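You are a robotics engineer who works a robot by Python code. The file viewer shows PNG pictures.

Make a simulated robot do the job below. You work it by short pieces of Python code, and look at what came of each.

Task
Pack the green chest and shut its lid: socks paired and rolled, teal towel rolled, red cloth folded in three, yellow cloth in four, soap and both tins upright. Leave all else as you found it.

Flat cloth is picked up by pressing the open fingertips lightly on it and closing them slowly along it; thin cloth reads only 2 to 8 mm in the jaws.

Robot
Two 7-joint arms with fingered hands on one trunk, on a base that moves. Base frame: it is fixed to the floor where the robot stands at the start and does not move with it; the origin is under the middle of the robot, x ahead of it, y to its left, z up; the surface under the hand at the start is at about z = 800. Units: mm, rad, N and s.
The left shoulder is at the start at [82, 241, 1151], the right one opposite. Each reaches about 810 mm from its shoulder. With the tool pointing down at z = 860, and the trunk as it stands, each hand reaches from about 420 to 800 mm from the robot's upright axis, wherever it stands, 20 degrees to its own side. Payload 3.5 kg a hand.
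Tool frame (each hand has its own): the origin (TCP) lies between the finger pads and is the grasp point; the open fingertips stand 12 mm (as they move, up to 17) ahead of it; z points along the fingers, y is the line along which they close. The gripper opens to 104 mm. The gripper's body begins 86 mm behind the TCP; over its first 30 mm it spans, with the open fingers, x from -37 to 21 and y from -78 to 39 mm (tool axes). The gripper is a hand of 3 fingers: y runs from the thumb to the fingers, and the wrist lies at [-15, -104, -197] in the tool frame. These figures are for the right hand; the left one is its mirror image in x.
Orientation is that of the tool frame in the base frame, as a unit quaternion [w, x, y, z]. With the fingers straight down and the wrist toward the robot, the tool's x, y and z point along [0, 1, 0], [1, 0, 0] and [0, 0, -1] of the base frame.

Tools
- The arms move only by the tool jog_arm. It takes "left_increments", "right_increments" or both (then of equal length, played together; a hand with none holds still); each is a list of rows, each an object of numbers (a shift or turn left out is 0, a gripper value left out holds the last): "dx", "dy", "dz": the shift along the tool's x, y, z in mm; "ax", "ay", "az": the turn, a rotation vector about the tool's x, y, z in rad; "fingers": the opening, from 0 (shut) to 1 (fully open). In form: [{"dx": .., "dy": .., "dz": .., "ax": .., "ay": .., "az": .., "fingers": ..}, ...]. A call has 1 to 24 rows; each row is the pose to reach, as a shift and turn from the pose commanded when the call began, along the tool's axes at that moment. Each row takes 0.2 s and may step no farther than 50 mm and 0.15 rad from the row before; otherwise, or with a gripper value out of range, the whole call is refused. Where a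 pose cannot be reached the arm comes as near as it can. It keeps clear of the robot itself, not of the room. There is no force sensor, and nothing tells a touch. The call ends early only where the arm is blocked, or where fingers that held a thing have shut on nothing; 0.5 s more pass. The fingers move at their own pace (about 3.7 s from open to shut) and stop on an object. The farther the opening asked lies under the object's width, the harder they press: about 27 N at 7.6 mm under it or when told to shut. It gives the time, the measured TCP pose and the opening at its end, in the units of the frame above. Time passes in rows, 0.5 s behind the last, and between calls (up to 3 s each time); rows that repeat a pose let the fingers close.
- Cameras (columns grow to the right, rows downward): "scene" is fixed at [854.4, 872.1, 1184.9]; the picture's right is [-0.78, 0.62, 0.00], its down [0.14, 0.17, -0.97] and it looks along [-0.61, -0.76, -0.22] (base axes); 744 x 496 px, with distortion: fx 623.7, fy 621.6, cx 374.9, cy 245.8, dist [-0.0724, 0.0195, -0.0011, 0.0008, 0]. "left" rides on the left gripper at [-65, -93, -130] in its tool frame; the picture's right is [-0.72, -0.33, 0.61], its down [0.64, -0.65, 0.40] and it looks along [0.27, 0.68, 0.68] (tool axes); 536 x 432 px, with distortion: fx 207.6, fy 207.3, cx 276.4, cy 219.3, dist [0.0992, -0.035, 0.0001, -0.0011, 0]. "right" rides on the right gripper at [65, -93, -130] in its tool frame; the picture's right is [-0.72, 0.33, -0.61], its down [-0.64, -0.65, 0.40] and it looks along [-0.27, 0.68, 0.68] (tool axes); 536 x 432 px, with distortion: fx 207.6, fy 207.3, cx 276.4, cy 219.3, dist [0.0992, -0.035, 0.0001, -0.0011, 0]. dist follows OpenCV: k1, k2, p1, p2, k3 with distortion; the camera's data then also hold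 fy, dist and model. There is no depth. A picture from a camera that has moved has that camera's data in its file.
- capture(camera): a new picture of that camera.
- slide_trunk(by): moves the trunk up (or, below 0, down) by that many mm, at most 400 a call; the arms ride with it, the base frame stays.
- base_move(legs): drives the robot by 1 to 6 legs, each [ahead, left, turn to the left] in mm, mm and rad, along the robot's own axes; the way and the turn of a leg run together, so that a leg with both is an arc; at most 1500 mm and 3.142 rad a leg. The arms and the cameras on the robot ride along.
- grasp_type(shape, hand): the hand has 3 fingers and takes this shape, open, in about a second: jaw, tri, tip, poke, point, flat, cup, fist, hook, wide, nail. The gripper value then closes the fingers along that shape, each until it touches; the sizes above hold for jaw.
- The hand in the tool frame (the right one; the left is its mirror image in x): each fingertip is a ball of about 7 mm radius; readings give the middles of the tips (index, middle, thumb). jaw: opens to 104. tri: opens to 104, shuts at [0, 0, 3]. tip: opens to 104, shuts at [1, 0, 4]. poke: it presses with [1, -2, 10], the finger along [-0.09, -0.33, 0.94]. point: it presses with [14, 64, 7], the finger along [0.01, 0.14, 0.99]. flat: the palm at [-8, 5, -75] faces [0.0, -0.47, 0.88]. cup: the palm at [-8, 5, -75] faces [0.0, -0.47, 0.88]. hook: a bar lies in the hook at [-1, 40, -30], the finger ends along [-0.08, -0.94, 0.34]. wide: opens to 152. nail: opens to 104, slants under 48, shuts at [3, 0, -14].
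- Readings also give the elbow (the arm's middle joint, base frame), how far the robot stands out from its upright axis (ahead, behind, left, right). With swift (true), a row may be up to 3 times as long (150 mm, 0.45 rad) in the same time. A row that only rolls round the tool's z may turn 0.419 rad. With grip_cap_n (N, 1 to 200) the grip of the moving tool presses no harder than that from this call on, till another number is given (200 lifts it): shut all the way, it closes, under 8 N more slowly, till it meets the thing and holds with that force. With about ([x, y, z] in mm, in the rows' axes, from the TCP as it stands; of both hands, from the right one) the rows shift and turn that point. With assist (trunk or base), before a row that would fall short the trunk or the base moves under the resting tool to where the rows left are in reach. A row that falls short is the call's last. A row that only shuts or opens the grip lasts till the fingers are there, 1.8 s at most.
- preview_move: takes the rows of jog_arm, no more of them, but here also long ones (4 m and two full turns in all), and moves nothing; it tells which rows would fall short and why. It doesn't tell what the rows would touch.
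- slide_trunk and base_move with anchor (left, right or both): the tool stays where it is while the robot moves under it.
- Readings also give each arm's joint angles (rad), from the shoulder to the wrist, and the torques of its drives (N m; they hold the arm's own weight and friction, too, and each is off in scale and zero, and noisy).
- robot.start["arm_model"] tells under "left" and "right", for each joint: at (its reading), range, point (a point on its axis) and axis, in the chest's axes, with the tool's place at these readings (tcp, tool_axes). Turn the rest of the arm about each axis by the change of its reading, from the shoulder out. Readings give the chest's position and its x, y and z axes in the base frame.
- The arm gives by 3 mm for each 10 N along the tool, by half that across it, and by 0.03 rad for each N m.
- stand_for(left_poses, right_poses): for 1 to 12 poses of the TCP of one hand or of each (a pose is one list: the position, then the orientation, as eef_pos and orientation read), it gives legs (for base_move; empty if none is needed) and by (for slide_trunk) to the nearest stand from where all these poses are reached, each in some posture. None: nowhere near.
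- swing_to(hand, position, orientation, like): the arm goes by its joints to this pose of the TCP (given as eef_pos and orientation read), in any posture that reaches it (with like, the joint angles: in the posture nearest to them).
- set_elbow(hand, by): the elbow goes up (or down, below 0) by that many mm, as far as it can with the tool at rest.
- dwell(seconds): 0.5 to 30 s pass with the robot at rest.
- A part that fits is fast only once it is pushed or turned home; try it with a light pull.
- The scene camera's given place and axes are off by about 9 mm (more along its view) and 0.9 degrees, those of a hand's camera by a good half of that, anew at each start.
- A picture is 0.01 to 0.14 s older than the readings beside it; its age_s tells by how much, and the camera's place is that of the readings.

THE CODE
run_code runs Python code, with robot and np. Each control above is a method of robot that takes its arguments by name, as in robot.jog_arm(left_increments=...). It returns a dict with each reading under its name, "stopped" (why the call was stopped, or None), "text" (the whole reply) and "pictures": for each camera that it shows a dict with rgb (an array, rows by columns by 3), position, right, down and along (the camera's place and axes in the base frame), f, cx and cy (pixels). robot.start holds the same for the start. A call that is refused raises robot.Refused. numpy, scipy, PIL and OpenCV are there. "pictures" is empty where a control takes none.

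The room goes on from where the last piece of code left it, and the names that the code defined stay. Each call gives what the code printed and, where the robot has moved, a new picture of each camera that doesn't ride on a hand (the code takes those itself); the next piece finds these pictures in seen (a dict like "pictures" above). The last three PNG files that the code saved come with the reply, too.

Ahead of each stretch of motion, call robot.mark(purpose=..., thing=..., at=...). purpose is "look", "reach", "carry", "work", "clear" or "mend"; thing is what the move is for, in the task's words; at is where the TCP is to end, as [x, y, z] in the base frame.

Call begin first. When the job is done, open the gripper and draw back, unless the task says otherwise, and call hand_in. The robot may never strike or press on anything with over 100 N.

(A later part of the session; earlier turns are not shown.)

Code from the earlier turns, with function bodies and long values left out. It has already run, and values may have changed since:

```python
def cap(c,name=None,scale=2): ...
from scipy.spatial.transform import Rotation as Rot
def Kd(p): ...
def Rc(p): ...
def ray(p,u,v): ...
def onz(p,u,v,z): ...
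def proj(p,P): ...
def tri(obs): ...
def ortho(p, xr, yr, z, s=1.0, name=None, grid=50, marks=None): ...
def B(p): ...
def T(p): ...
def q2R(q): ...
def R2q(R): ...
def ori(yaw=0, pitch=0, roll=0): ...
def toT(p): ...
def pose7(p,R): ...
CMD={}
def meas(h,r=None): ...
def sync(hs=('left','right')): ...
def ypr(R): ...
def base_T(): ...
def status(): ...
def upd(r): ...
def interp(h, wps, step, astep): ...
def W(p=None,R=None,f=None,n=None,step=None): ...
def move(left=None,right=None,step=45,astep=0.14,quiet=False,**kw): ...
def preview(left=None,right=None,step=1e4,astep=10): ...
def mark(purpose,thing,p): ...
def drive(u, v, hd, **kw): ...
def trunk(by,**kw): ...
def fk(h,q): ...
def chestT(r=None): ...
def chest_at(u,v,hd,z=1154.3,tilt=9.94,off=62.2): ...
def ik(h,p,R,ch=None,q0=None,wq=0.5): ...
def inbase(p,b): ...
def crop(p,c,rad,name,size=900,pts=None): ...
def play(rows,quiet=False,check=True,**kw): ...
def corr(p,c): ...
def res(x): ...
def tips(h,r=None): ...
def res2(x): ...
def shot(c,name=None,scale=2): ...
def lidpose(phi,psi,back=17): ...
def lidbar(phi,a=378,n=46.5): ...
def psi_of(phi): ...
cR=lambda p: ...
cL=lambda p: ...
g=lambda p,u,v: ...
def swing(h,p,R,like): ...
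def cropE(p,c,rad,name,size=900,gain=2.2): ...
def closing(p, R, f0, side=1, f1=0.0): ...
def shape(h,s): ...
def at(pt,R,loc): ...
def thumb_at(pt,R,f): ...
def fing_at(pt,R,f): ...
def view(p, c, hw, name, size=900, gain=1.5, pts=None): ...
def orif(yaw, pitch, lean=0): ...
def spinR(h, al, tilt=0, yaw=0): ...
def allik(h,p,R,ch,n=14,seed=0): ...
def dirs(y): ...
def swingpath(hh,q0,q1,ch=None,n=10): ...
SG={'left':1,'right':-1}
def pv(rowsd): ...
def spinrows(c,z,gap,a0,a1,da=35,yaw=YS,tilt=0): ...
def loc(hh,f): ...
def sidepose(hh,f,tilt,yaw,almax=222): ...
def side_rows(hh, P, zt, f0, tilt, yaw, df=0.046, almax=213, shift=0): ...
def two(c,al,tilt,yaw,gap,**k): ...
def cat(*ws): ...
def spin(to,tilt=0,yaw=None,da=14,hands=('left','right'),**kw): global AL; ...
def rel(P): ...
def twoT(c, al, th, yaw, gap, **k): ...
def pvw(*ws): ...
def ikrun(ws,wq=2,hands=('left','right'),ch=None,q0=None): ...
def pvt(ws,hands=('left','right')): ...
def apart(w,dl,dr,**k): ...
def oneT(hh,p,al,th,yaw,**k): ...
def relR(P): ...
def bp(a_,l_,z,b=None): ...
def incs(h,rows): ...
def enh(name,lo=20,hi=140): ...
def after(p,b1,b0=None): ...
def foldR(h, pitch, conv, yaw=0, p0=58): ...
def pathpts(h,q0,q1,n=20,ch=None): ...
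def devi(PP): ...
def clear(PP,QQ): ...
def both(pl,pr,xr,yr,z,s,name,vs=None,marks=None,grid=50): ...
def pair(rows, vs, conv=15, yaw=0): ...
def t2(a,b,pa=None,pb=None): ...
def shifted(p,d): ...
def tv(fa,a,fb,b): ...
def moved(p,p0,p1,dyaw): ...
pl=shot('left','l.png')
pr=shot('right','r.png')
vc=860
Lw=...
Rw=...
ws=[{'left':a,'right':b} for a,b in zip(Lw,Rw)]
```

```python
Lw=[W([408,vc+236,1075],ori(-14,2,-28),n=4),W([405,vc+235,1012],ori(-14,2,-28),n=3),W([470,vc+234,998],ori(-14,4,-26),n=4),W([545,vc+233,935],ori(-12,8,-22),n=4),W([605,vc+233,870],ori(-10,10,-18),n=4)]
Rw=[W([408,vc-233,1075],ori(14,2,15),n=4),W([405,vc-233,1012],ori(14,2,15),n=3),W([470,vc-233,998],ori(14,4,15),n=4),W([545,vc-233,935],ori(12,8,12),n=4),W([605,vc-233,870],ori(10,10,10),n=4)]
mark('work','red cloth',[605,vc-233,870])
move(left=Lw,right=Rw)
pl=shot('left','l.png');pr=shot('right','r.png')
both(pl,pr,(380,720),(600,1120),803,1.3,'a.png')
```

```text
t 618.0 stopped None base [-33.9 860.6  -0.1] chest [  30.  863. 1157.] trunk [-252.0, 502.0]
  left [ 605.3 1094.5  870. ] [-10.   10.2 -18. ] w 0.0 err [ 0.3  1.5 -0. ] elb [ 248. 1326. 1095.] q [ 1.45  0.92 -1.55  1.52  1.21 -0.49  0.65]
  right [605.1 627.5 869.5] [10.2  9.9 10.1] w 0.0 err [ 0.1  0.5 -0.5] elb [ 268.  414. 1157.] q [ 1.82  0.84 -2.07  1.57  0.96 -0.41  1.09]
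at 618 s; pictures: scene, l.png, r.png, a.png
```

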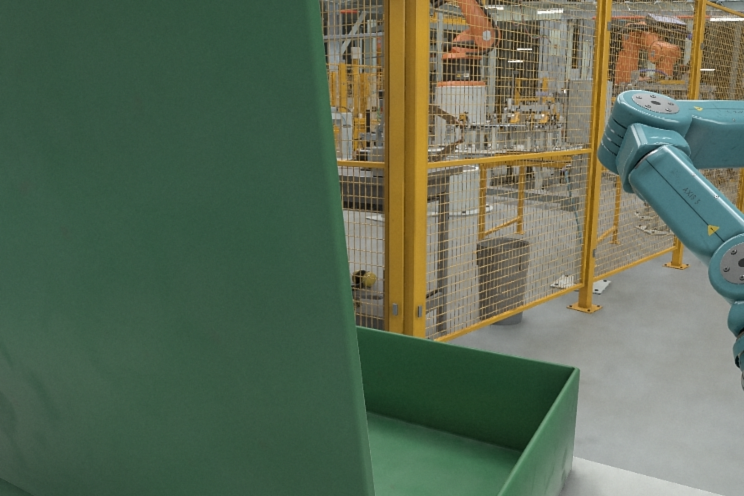

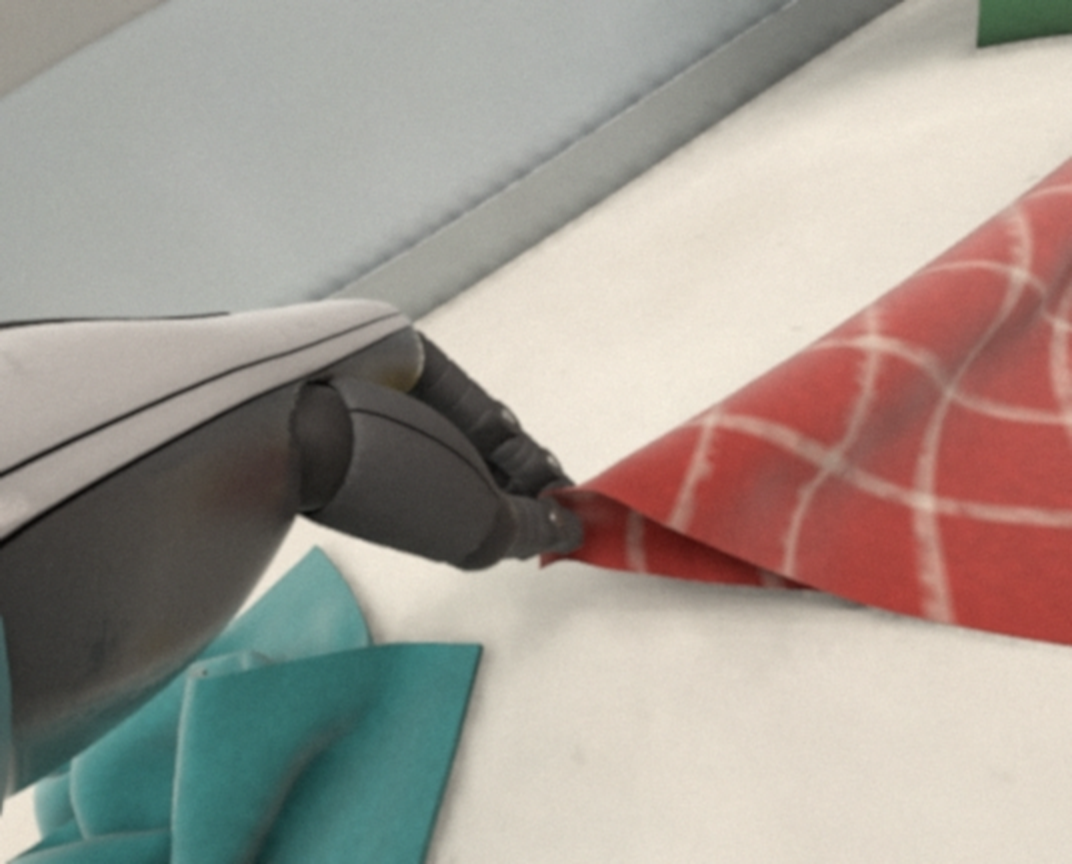

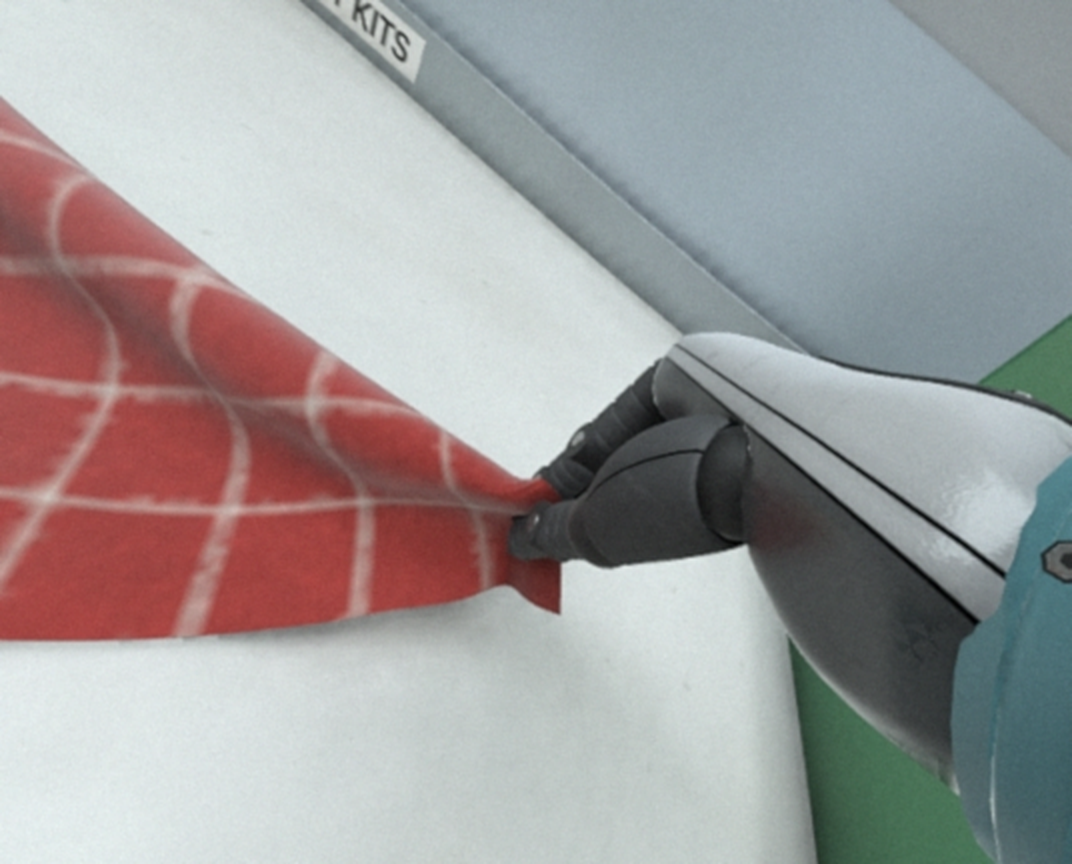

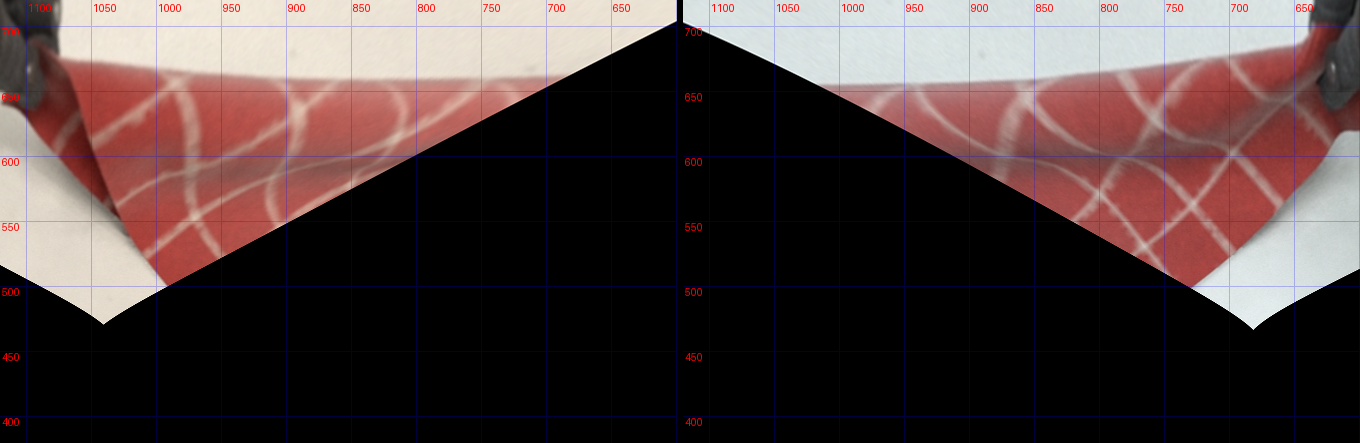

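```python
mark('clear','red cloth',[625,620,880])
move(left=[W([622,1094,845],n=3)],right=[W([628,630,825],n=4),W([628,628,825],f=0.4,n=7),W([625,618,875],n=3)])
pr=shot('right','r.png')
mark('reach','red cloth',[400,730,880])
move(right=[W([520,660,900],ori(12,22,5),f=0.5,n=4),W([410,730,880],ori(10,38,0),n=5)])
pl=shot('left');pr2=shot('right','r2.png')
both(pl,pr2,(360,720),(600,1120),803,1.3,'a.png')
```

```text
t 622.3 stopped None base [-33.9 860.6  -0.1] chest [  30.  863. 1157.] trunk [-252.0, 502.0]
  left [ 622.3 1095.5  845.1] [-10.   10.2 -18. ] w 0.0 err [0.3 1.5 0.1] elb [ 260. 1310. 1083.] q [ 1.41  0.85 -1.55  1.38  1.29 -0.44  0.54]
  right [625.1 618.2 874.3] [10.1 10.  10. ] w 39.8 err [ 0.1  0.2 -0.7] elb [ 279.  426. 1168.] q [ 1.87  0.79 -2.15  1.47  1.13 -0.33  0.97]
t 624.7 stopped None base [-33.9 860.6  -0.1] chest [  30.  863. 1158.] trunk [-252.0, 502.0]
  left [ 622.2 1095.3  845.4] [-10.   10.2 -18. ] w 0.0 err [0.2 1.3 0.4] elb [ 260. 1310. 1084.] q [ 1.41  0.85 -1.55  1.38  1.3  -0.43  0.53]
  right [409.4 730.8 880.2] [ 9.5 37.9  0.4] w 49.9 err [-0.6  0.8  0.2] elb [ 229.  409. 1038.] q [ 1.21  0.87 -1.91  2.45 -0.55 -1.5   1.73]
at 625 s; pictures: scene, r.png, r2.png, a.png
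```

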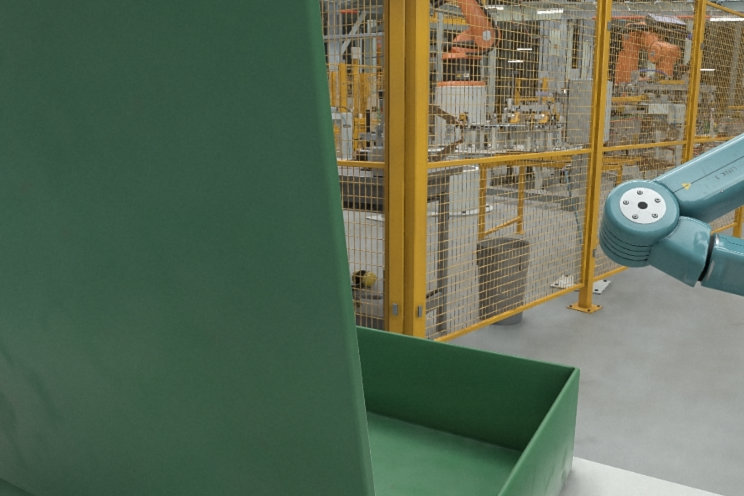

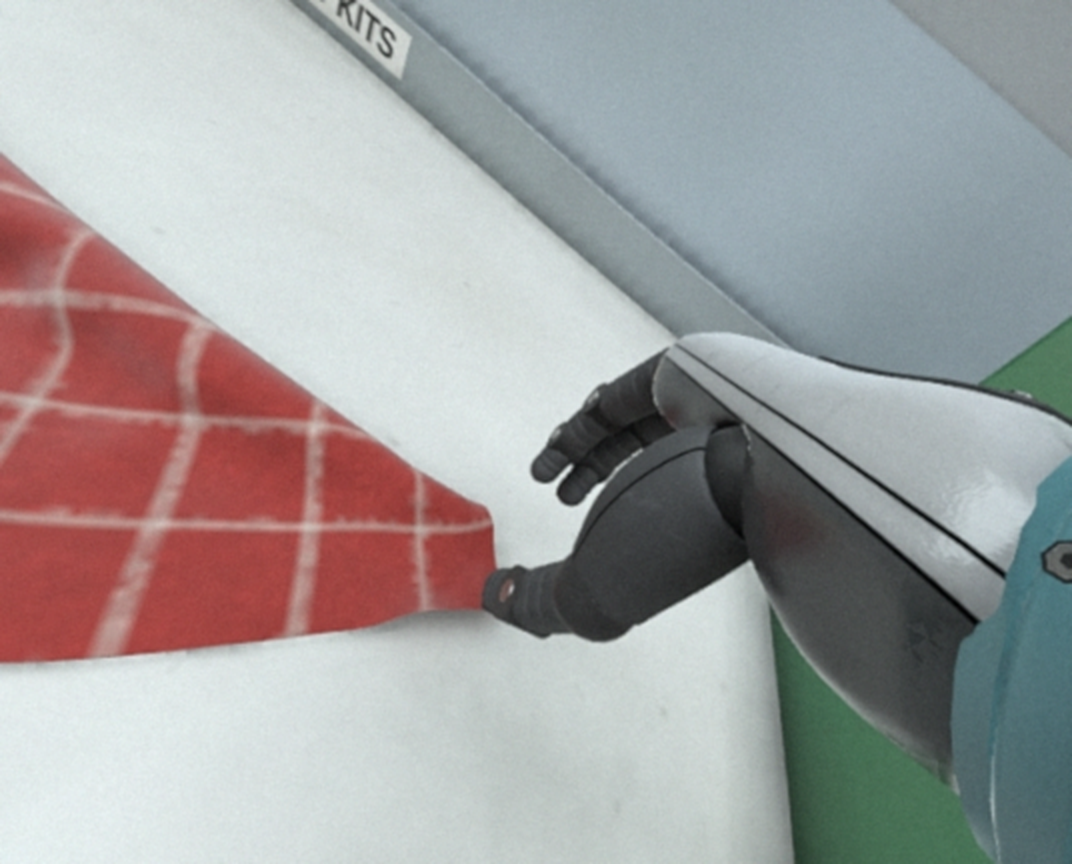

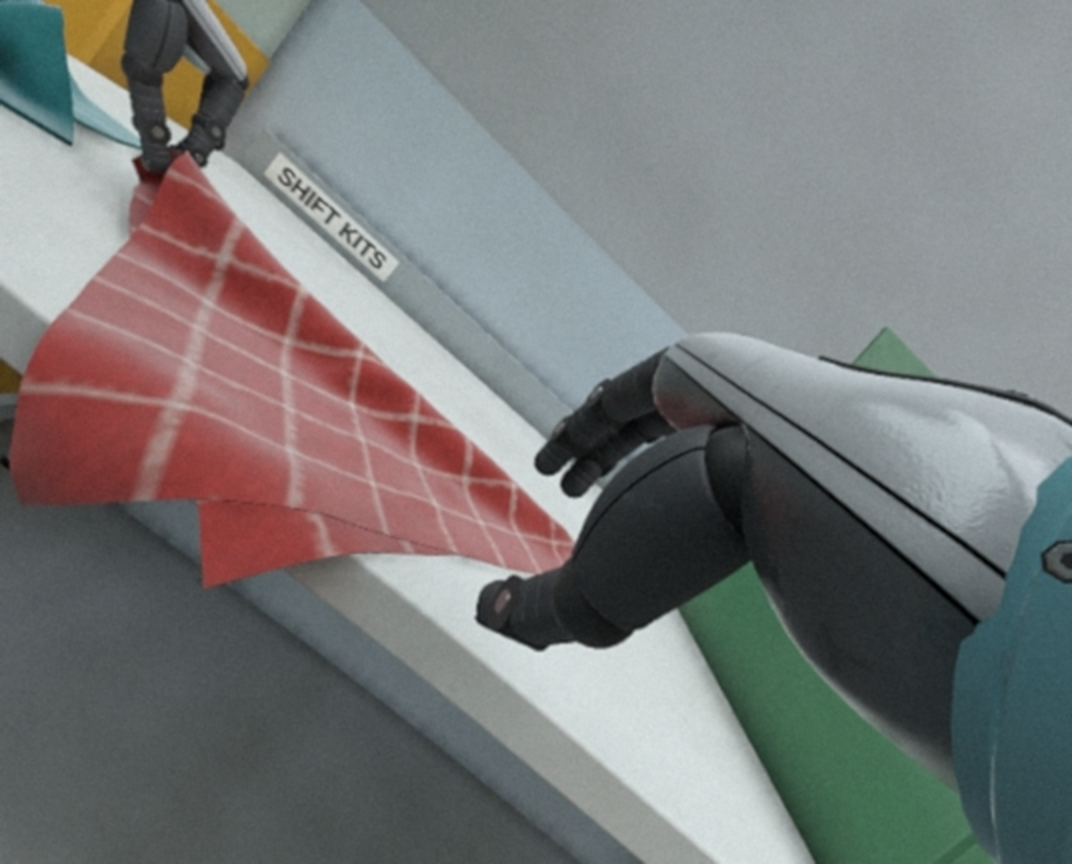

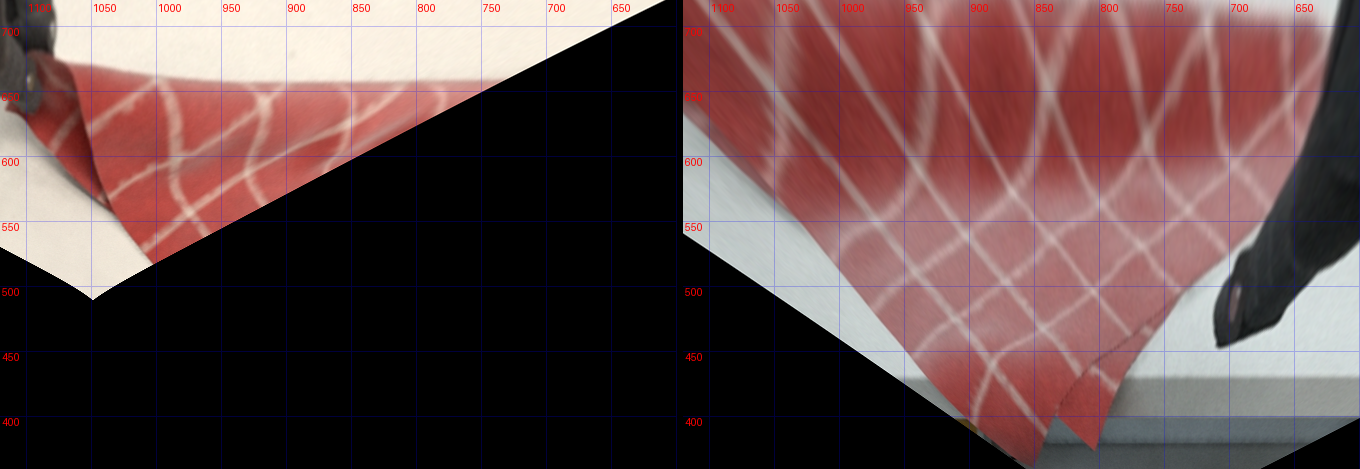

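```python
mark('reach','red cloth',[365,850,835])
move(left=[W([672,1103,848],ori(-10,14,-14),n=6)],right=[W([375,800,855],ori(10,50,0),n=4),W([362,845,835],ori(10,60,0),n=4)])
pl=shot('left');pr=shot('right','r.png')
both(pl,pr,(360,720),(600,1120),803,1.3,'a.png')
```

```text
t 626.8 stopped None base [-33.9 860.6  -0.1] chest [  30.  863. 1158.] trunk [-252.0, 502.0]
  left [ 672.4 1104.   848.2] [-10.   14.  -13.9] w 0.0 err [0.4 1.  0.2] elb [ 285. 1280. 1080.] q [ 1.43  0.72 -1.54  1.15  1.37 -0.39  0.36]
  right [361.7 845.6 835.1] [ 9.7 59.7  0.3] w 49.9 err [-0.3  0.6  0.1] elb [209. 530. 915.] q [ 0.79  0.4  -1.93  1.98 -1.21 -1.7   1.72]
at 627 s; pictures: scene, r.png, a.png
```

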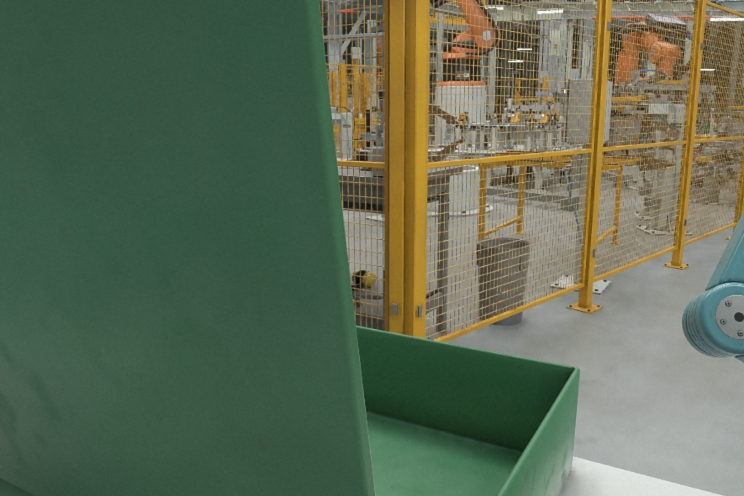

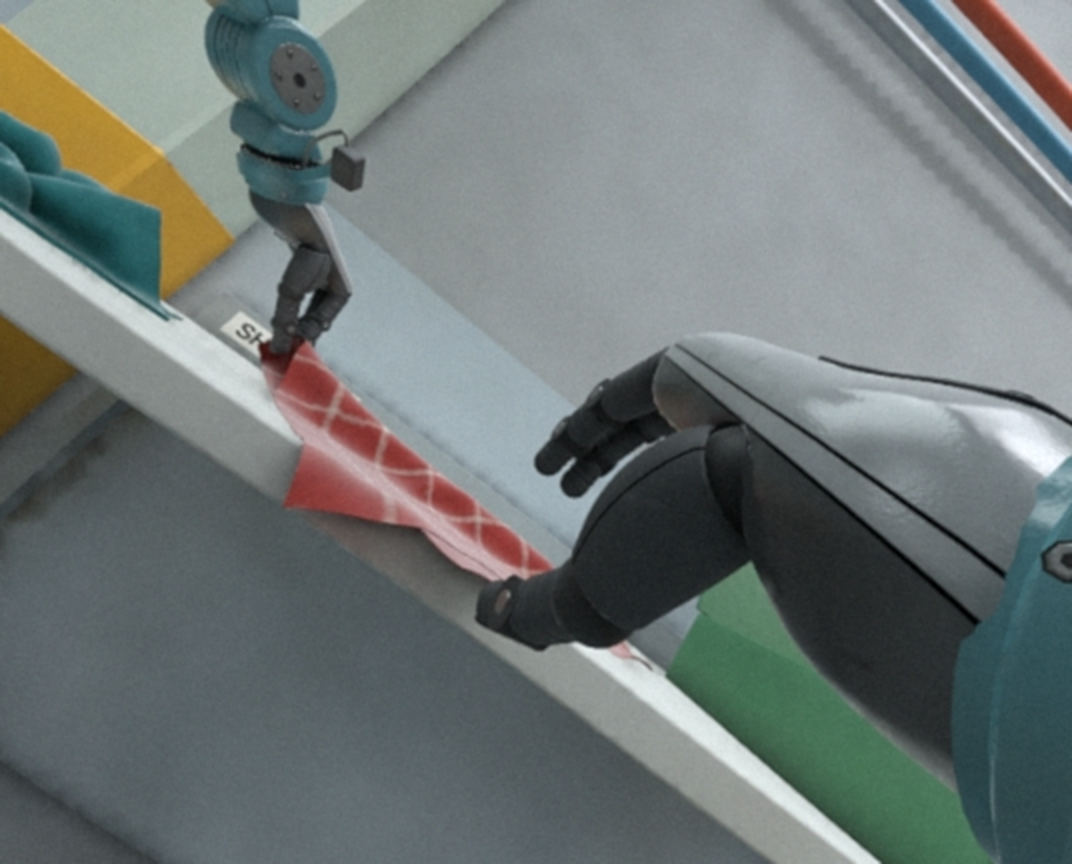

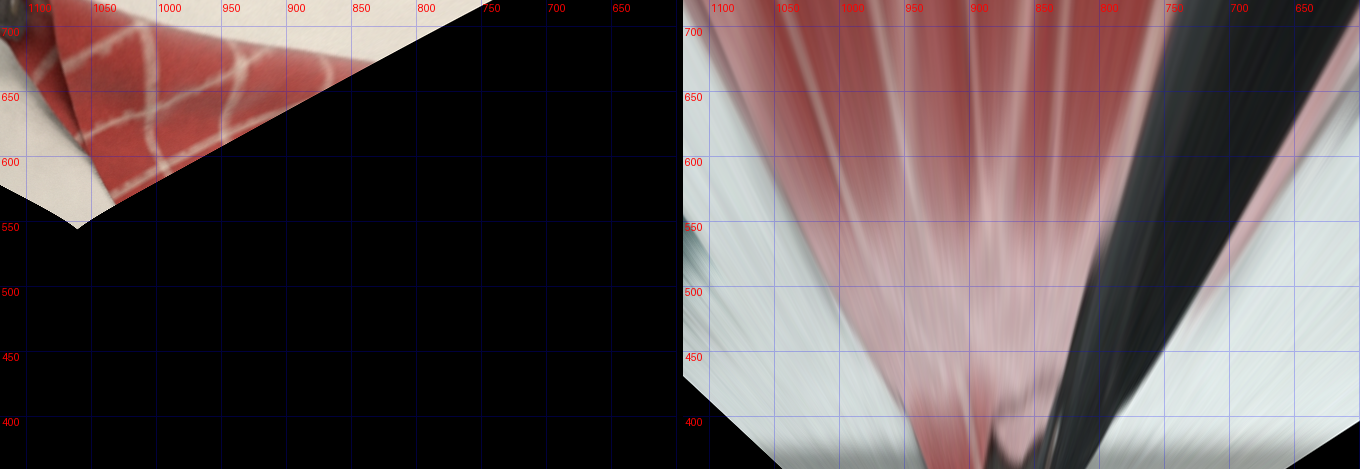

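```python
def onu(p,x,y,u):
    r=ray(p,x/2,y/2);o=np.array(p['position']);return (o+r*(u-o[0])/r[0]).round(1)
print(pr['position'].round())
print(onu(pr,302,447,434),onu(pr,420,528,434))
for u in(400,405,410,415): print(onu(pr,285,507,u))
view(pr,[425,910,795],70,'a.png',gain=1.5)
```

```text
[188. 881. 823.]
[434.  955.8 797.2] [434.  882.5 798.4]
[400.  933.1 777.1]
[405.  934.3 776. ]
[410.  935.5 774.9]
[415.  936.8 773.9]
at 627 s; pictures: a.png
```

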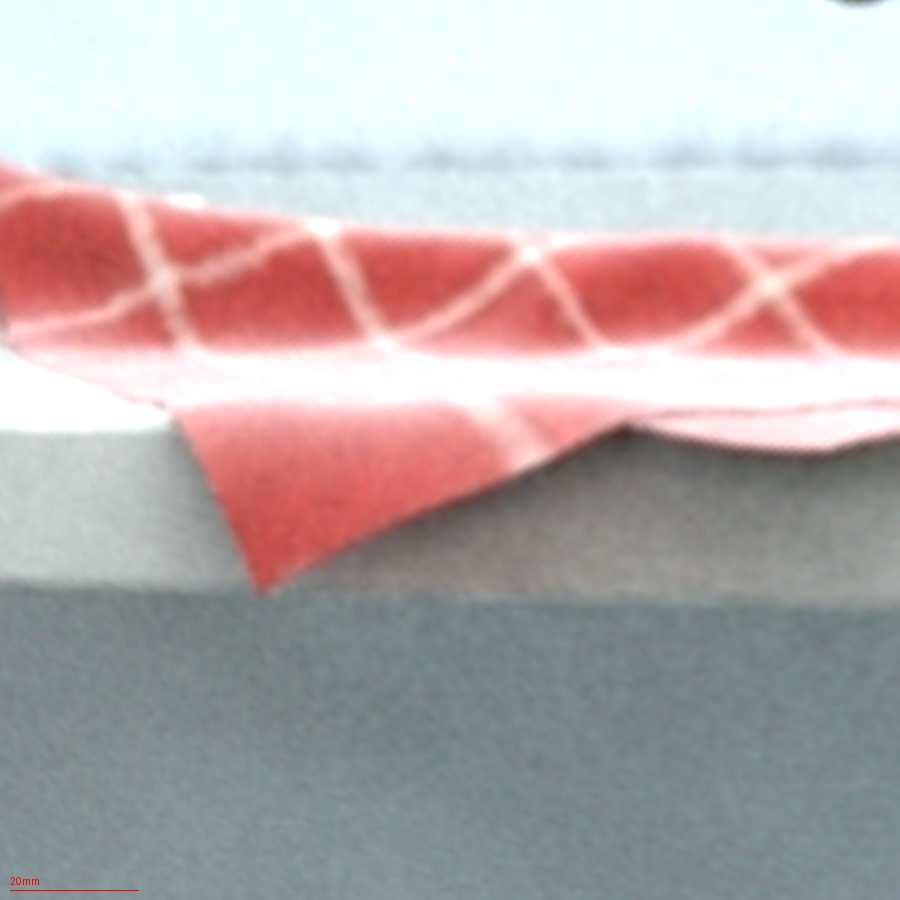

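```python
Rg=ori(12,70,0)
ws=[{'right':W([375,905,797],Rg)},{'right':W([435,932,795],Rg)},{'right':W([425,930,805],Rg)}]
ikrun(ws,hands=('right',));print(pvt(ws,('right',)))
mark('reach','red cloth',[435,932,795])
move(right=[W([378,912,797],Rg,f=0.55,n=4),W([435,932,795],n=5)])
pr=shot('right','r.png');print(tips('right').round(1))
view(pr,[425,930,795],60,'a.png',gain=1.5)
```

```text
right [ 0.74  0.16 -1.96  1.51 -1.33 -1.7   1.94] 0.0 elb [204. 600. 896.] wr [162. 844. 766.] cam [211. 937. 754.]
right [ 0.8   0.07 -1.89  1.31 -1.25 -1.57  2.04] 0.0 elb [221. 630. 906.] wr [222. 871. 764.] cam [271. 964. 752.]
right [ 0.8   0.09 -1.9   1.39 -1.26 -1.6   1.99] 0.0 elb [221. 623. 906.] wr [212. 869. 774.] cam [261. 962. 762.]
every row is in reach
t 629.1 stopped None base [-33.9 860.6  -0.1] chest [  29.  863. 1159.] trunk [-252.0, 502.0]
  left [ 672.2 1104.   848.4] [-10.   14.  -13.9] w 0.0 err [0.2 1.  0.4] elb [ 285. 1280. 1081.] q [ 1.43  0.72 -1.54  1.15  1.38 -0.39  0.36]
  right [434.7 931.8 795.1] [12.  69.7 -0.1] w 56.2 err [-0.3 -0.2  0.1] elb [209. 625. 898.] q [ 0.75  0.08 -1.81  1.32 -1.32 -1.52  2.02]
[[449.8 940.8 826.8]
 [453.2 924.8 827.3]
 [425.8 929.7 760.7]]
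at 629 s; pictures: scene, r.png, a.png
```

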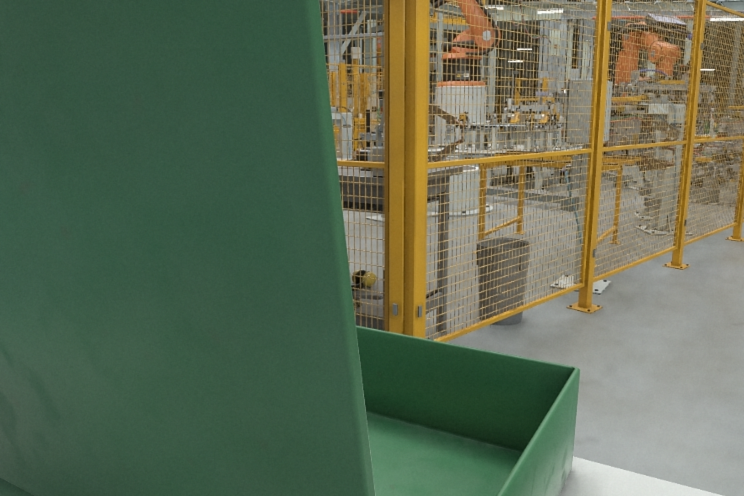

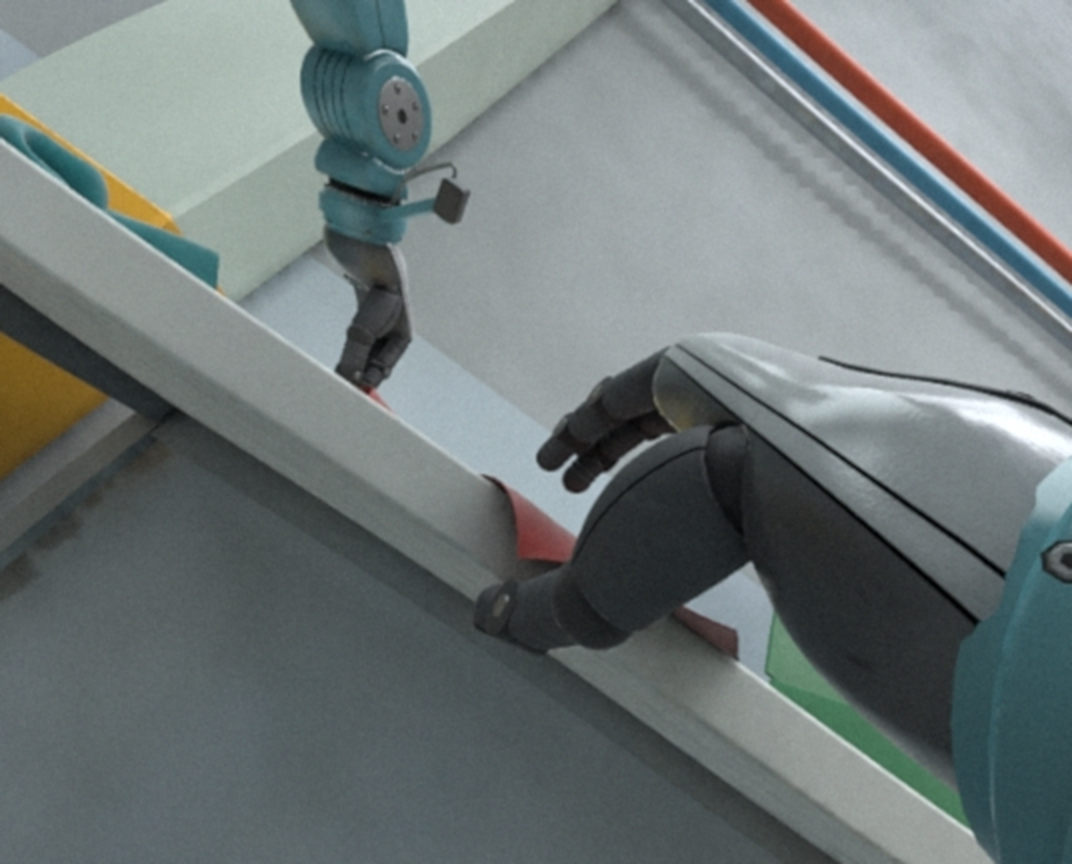

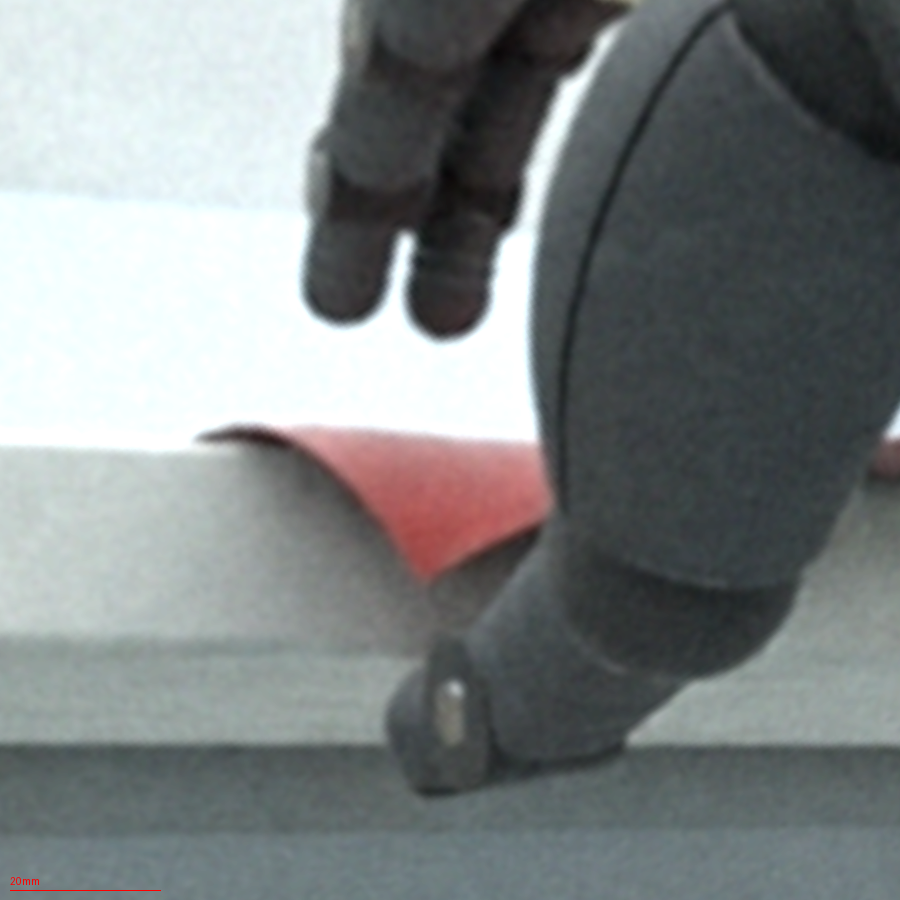

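```python
move(right=[W([424.5,930,805],f=0.0,n=11),W(n=1)],grip_cap_n=10)
pr=shot('right','r0.png')
mark('carry','red cloth',[480,715,1210])
Rw=[W([428,928,830],ori(12,62,0),n=2),W([470,880,900],ori(14,40,8),n=4),W([500,780,1030],ori(14,22,20),n=5),W([500,712,1215],ori(12,15,28),n=6)]
Lw=[W([668,1100,865],n=2),W([620,1090,930],ori(-10,14,-10),n=4),W([550,1050,1050],ori(-10,15,-5),n=5),W([500,1008,1215],ori(-10,15,0),n=6)]
ws=[{'left':dict(a,R=a.get('R',CMD['left'][1])),'right':b} for a,b in zip(Lw,Rw)];ikrun(ws);print([np.linalg.norm(np.array(a['p'])-b['p']).round() for a,b in zip(Lw,Rw)],np.linalg.norm(CMD['left'][0]-CMD['right'][0]))
```

```text
t 631.9 stopped None base [-33.9 860.6  -0.1] chest [  29.  863. 1159.] trunk [-252.0, 502.0]
  left [ 672.2 1104.1  848.3] [-10.   14.  -13.9] w 0.0 err [0.2 1.1 0.3] elb [ 285. 1280. 1081.] q [ 1.43  0.72 -1.54  1.15  1.38 -0.39  0.36]
  right [424.6 930.1 805.2] [12.2 69.7 -0.3] w 0.0 err [0.1 0.1 0.2] elb [209. 618. 898.] q [ 0.75  0.11 -1.81  1.4  -1.32 -1.53  1.96]
left [ 1.46  0.75 -1.54  1.21  1.31 -0.43  0.45] 0.0 elb [ 282. 1287. 1089.] wr [ 534. 1187. 1022.] cam [ 540. 1090.  980.]
left [ 1.52  0.91 -1.47  1.62  0.98 -0.68  0.8 ] 0.0 elb [ 254. 1323. 1113.] wr [ 483. 1164. 1091.] cam [ 491. 1071. 1043.]
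left [ 1.75  0.95 -1.4   2.    0.97 -1.11  1.01] 0.0 elb [ 248. 1333. 1163.] wr [ 407. 1108. 1211.] cam [ 418. 1019. 1156.]
left [ 2.14  0.74 -1.27  1.92  1.27 -1.52  1.  ] 0.0 elb [ 269. 1287. 1256.] wr [ 353. 1049. 1378.] cam [ 367.  965. 1317.]
right [ 0.8   0.17 -1.76  1.64 -1.15 -1.49  1.78] 0.0 elb [221. 598. 908.] wr [213. 867. 830.] cam [260. 959. 809.]
right [ 1.1   0.48 -1.57  2.11 -0.4  -1.28  1.57] 0.0 elb [274. 510. 987.] wr [282. 789. 981.] cam [304. 886. 946.]
right [ 1.49  0.89 -1.27  2.2   0.71 -0.97  1.29] 0.1 elb [ 255.  406. 1111.] wr [ 360.  661. 1158.] cam [ 360.  762. 1129.]
right [ 1.79  0.92 -0.94  1.89  1.48 -1.23  0.91] 0.0 elb [ 249.  397. 1182.] wr [ 381.  578. 1349.] cam [ 376.  682. 1331.]
[np.float64(297.0), np.float64(260.0), np.float64(275.0), np.float64(296.0)] 305.0151635574861
at 632 s; pictures: scene, r0.png
```

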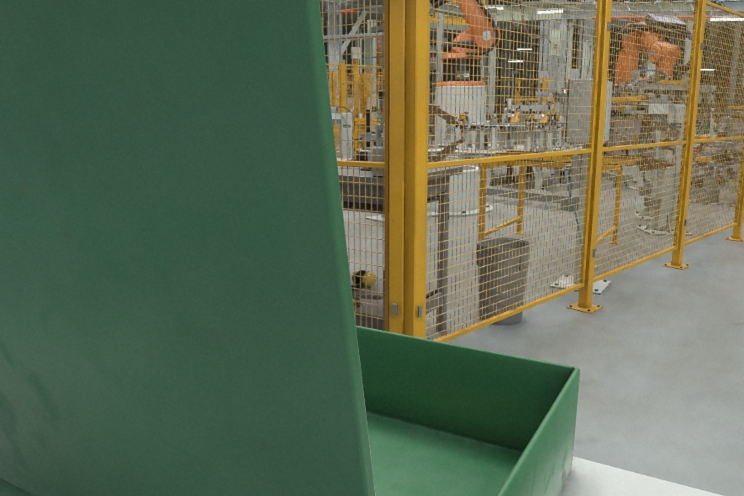

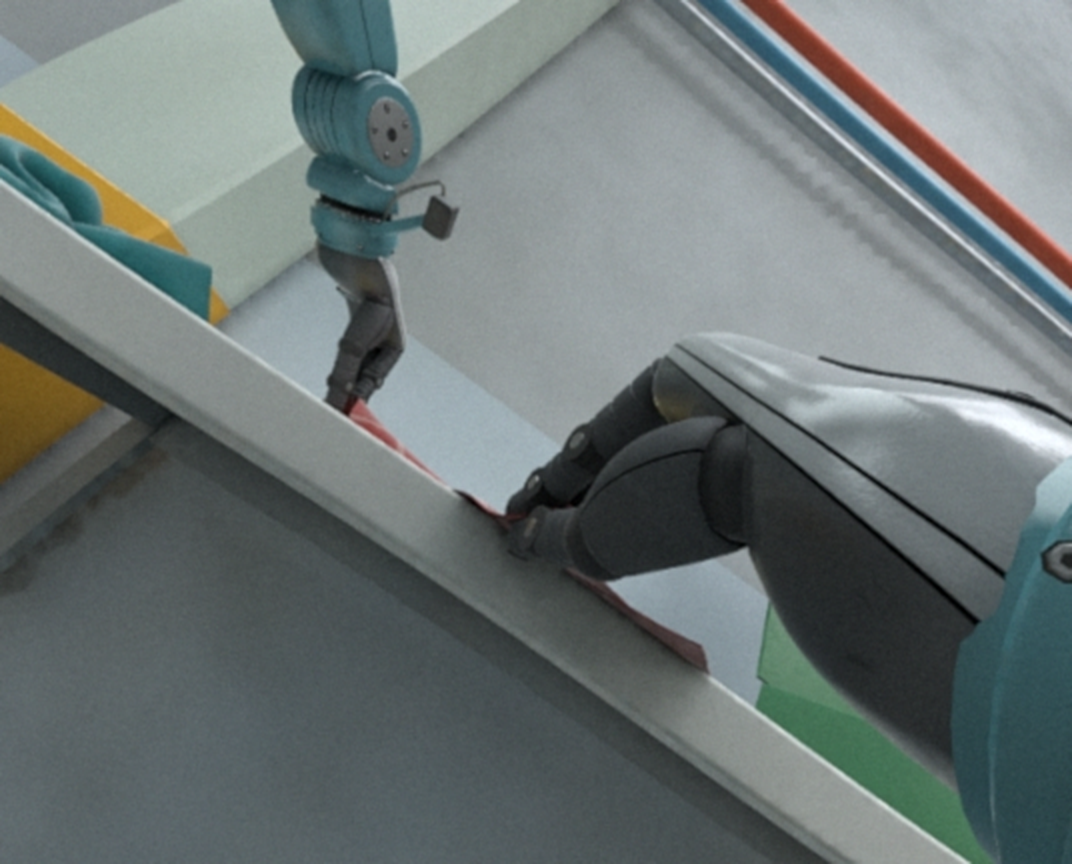

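```python
move(left=Lw,right=Rw)
upd(robot.dwell(seconds=1.0))
pl=shot('left','l.png');pr=shot('right','r.png')
```

```text
t 636.3 stopped None base [-33.9 860.6  -0.1] chest [  30.  863. 1158.] trunk [-252.0, 502.0]
  left [ 500.  1008.6 1214.8] [-10.2  15.   -0.1] w 0.0 err [-0.   0.6 -0.2] elb [ 265. 1289. 1261.] q [ 2.17  0.75 -1.31  1.92  1.29 -1.49  1.  ]
  right [ 500.2  712.5 1214.8] [12.  14.9 28.1] w 0.0 err [ 0.2  0.5 -0.2] elb [ 242.  393. 1192.] q [ 1.86  0.94 -1.03  1.88  1.52 -1.18  0.91]
at 638 s; pictures: scene, l.png, r.png
```

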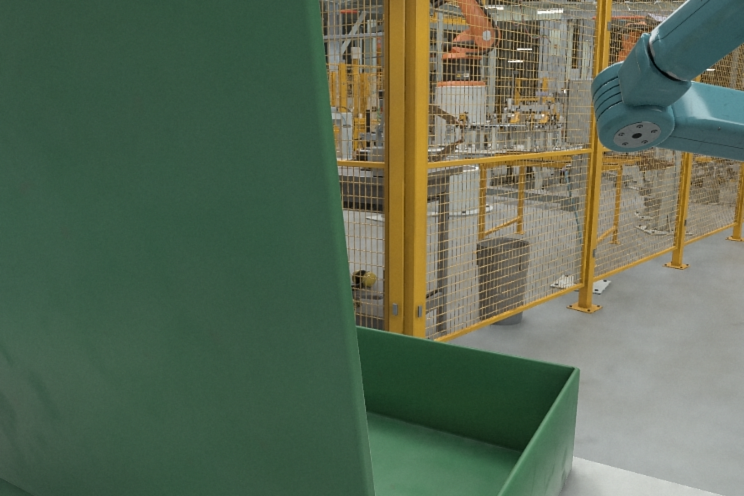

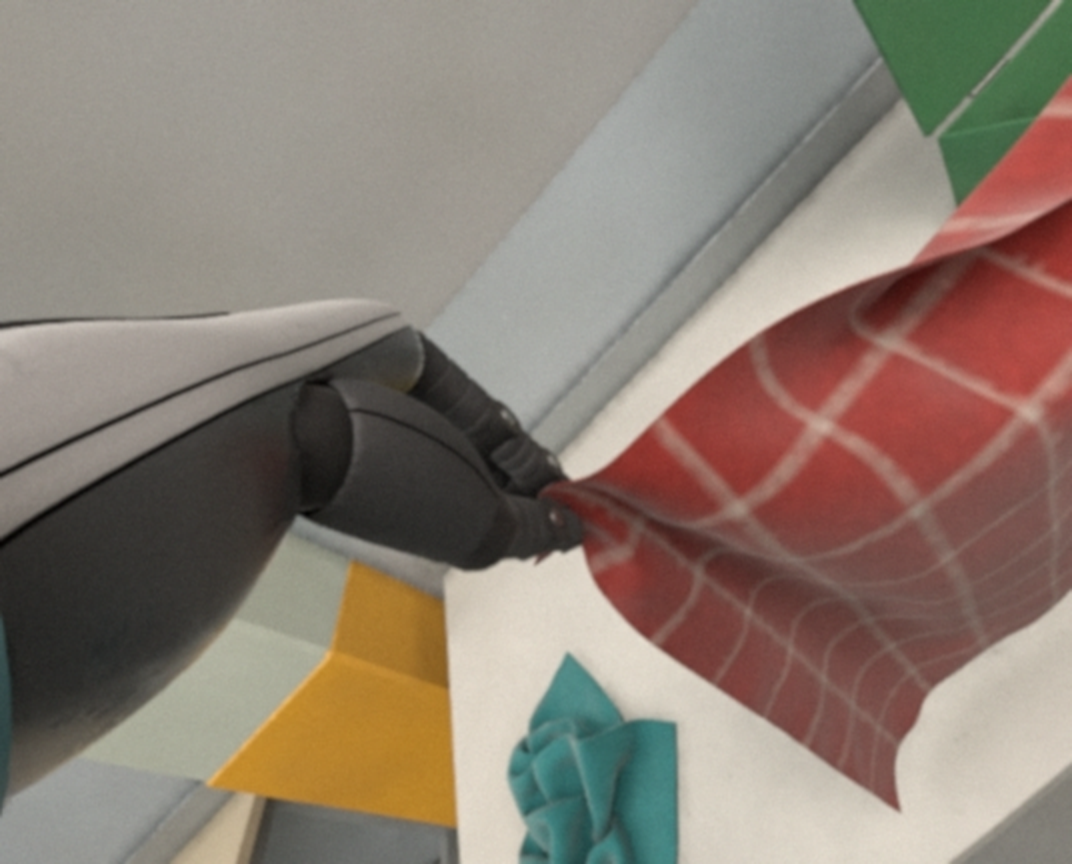

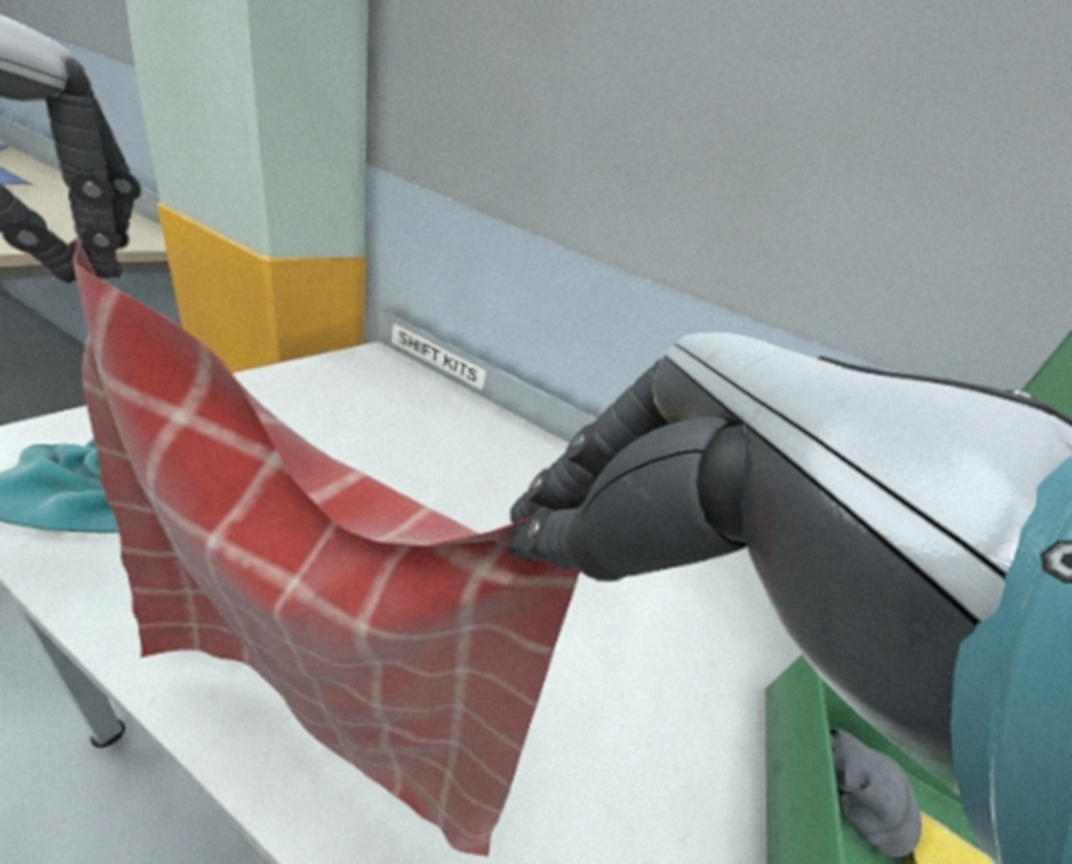

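```python
print('BL',t2((900,812),(141,657)))
P=[t2(a,b)[0] for a,b in[((657,420),(110,290)),((755,343),(203,350)),((823,428),(182,415)),((888,343),(275,458)),((1030,412),(212,542)),((740,505),(103,385))]]
print(np.array(P))
r_=ray(pr,488/2,855/2);o=np.array(pr['position']);print([(o+r_*(z-o[2])/r_[2]).round() for z in(830,845,860)])
```

```text
BL (array([ 464., 1031.,  829.]), [array([1.8, 1.9]), array([ 1.4, -1.1])])
[[ 483.  958. 1218.]
 [ 494.  912. 1204.]
 [ 480.  916. 1165.]
 [ 497.  870. 1155.]
 [ 459.  865. 1122.]
 [ 472.  958. 1169.]]
[array([520., 658., 830.]), array([516., 659., 845.]), array([512., 659., 860.])]
at 638 s; pictures: none, as the robot has not moved
```

```python
def rotv(pt): return Rot.from_euler('y',-pt,degrees=True).as_matrix()
R0={'left':ori(-10,0,-3),'right':ori(6,0,26)}
def pr_(rows,vs): return {h:[W([u,vs[h],z],rotv(pt)@R0[h],**k) for u,z,pt,k in rows] for h in SG}
VS={'left':1019,'right':702}
a_=pr_([(405,1210,8,dict(n=5)),(405,1135,6,dict(n=4)),(470,1118,6,dict(n=4)),(545,1062,4,dict(n=5)),(610,1005,0,dict(n=4))],VS)
mark('work','red cloth',[610,1019,1005])
move(**a_)
pl=shot('left','l.png');pr=shot('right','r.png')
both(pl,pr,(380,700),(640,1080),803,1.55,'a.png')
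```

```text
t 642.8 stopped None base [-34.  860.6  -0.1] chest [  29.  863. 1159.] trunk [-252.0, 502.0]
  left [ 609.5 1019.7 1005.1] [-10.1   0.1  -3.1] w 0.0 err [-0.5  0.7  0.1] elb [ 311. 1256. 1167.] q [ 1.77  0.62 -1.47  1.49  1.19 -1.17  0.77]
  right [ 609.8  703.1 1004.8] [ 6.  -0.3 26.1] w 0.0 err [-0.2  1.1 -0.2] elb [ 288.  440. 1124.] q [ 1.57  0.74 -1.24  1.46  1.38 -1.01  0.75]
at 643 s; pictures: scene, l.png, r.png, a.png
```

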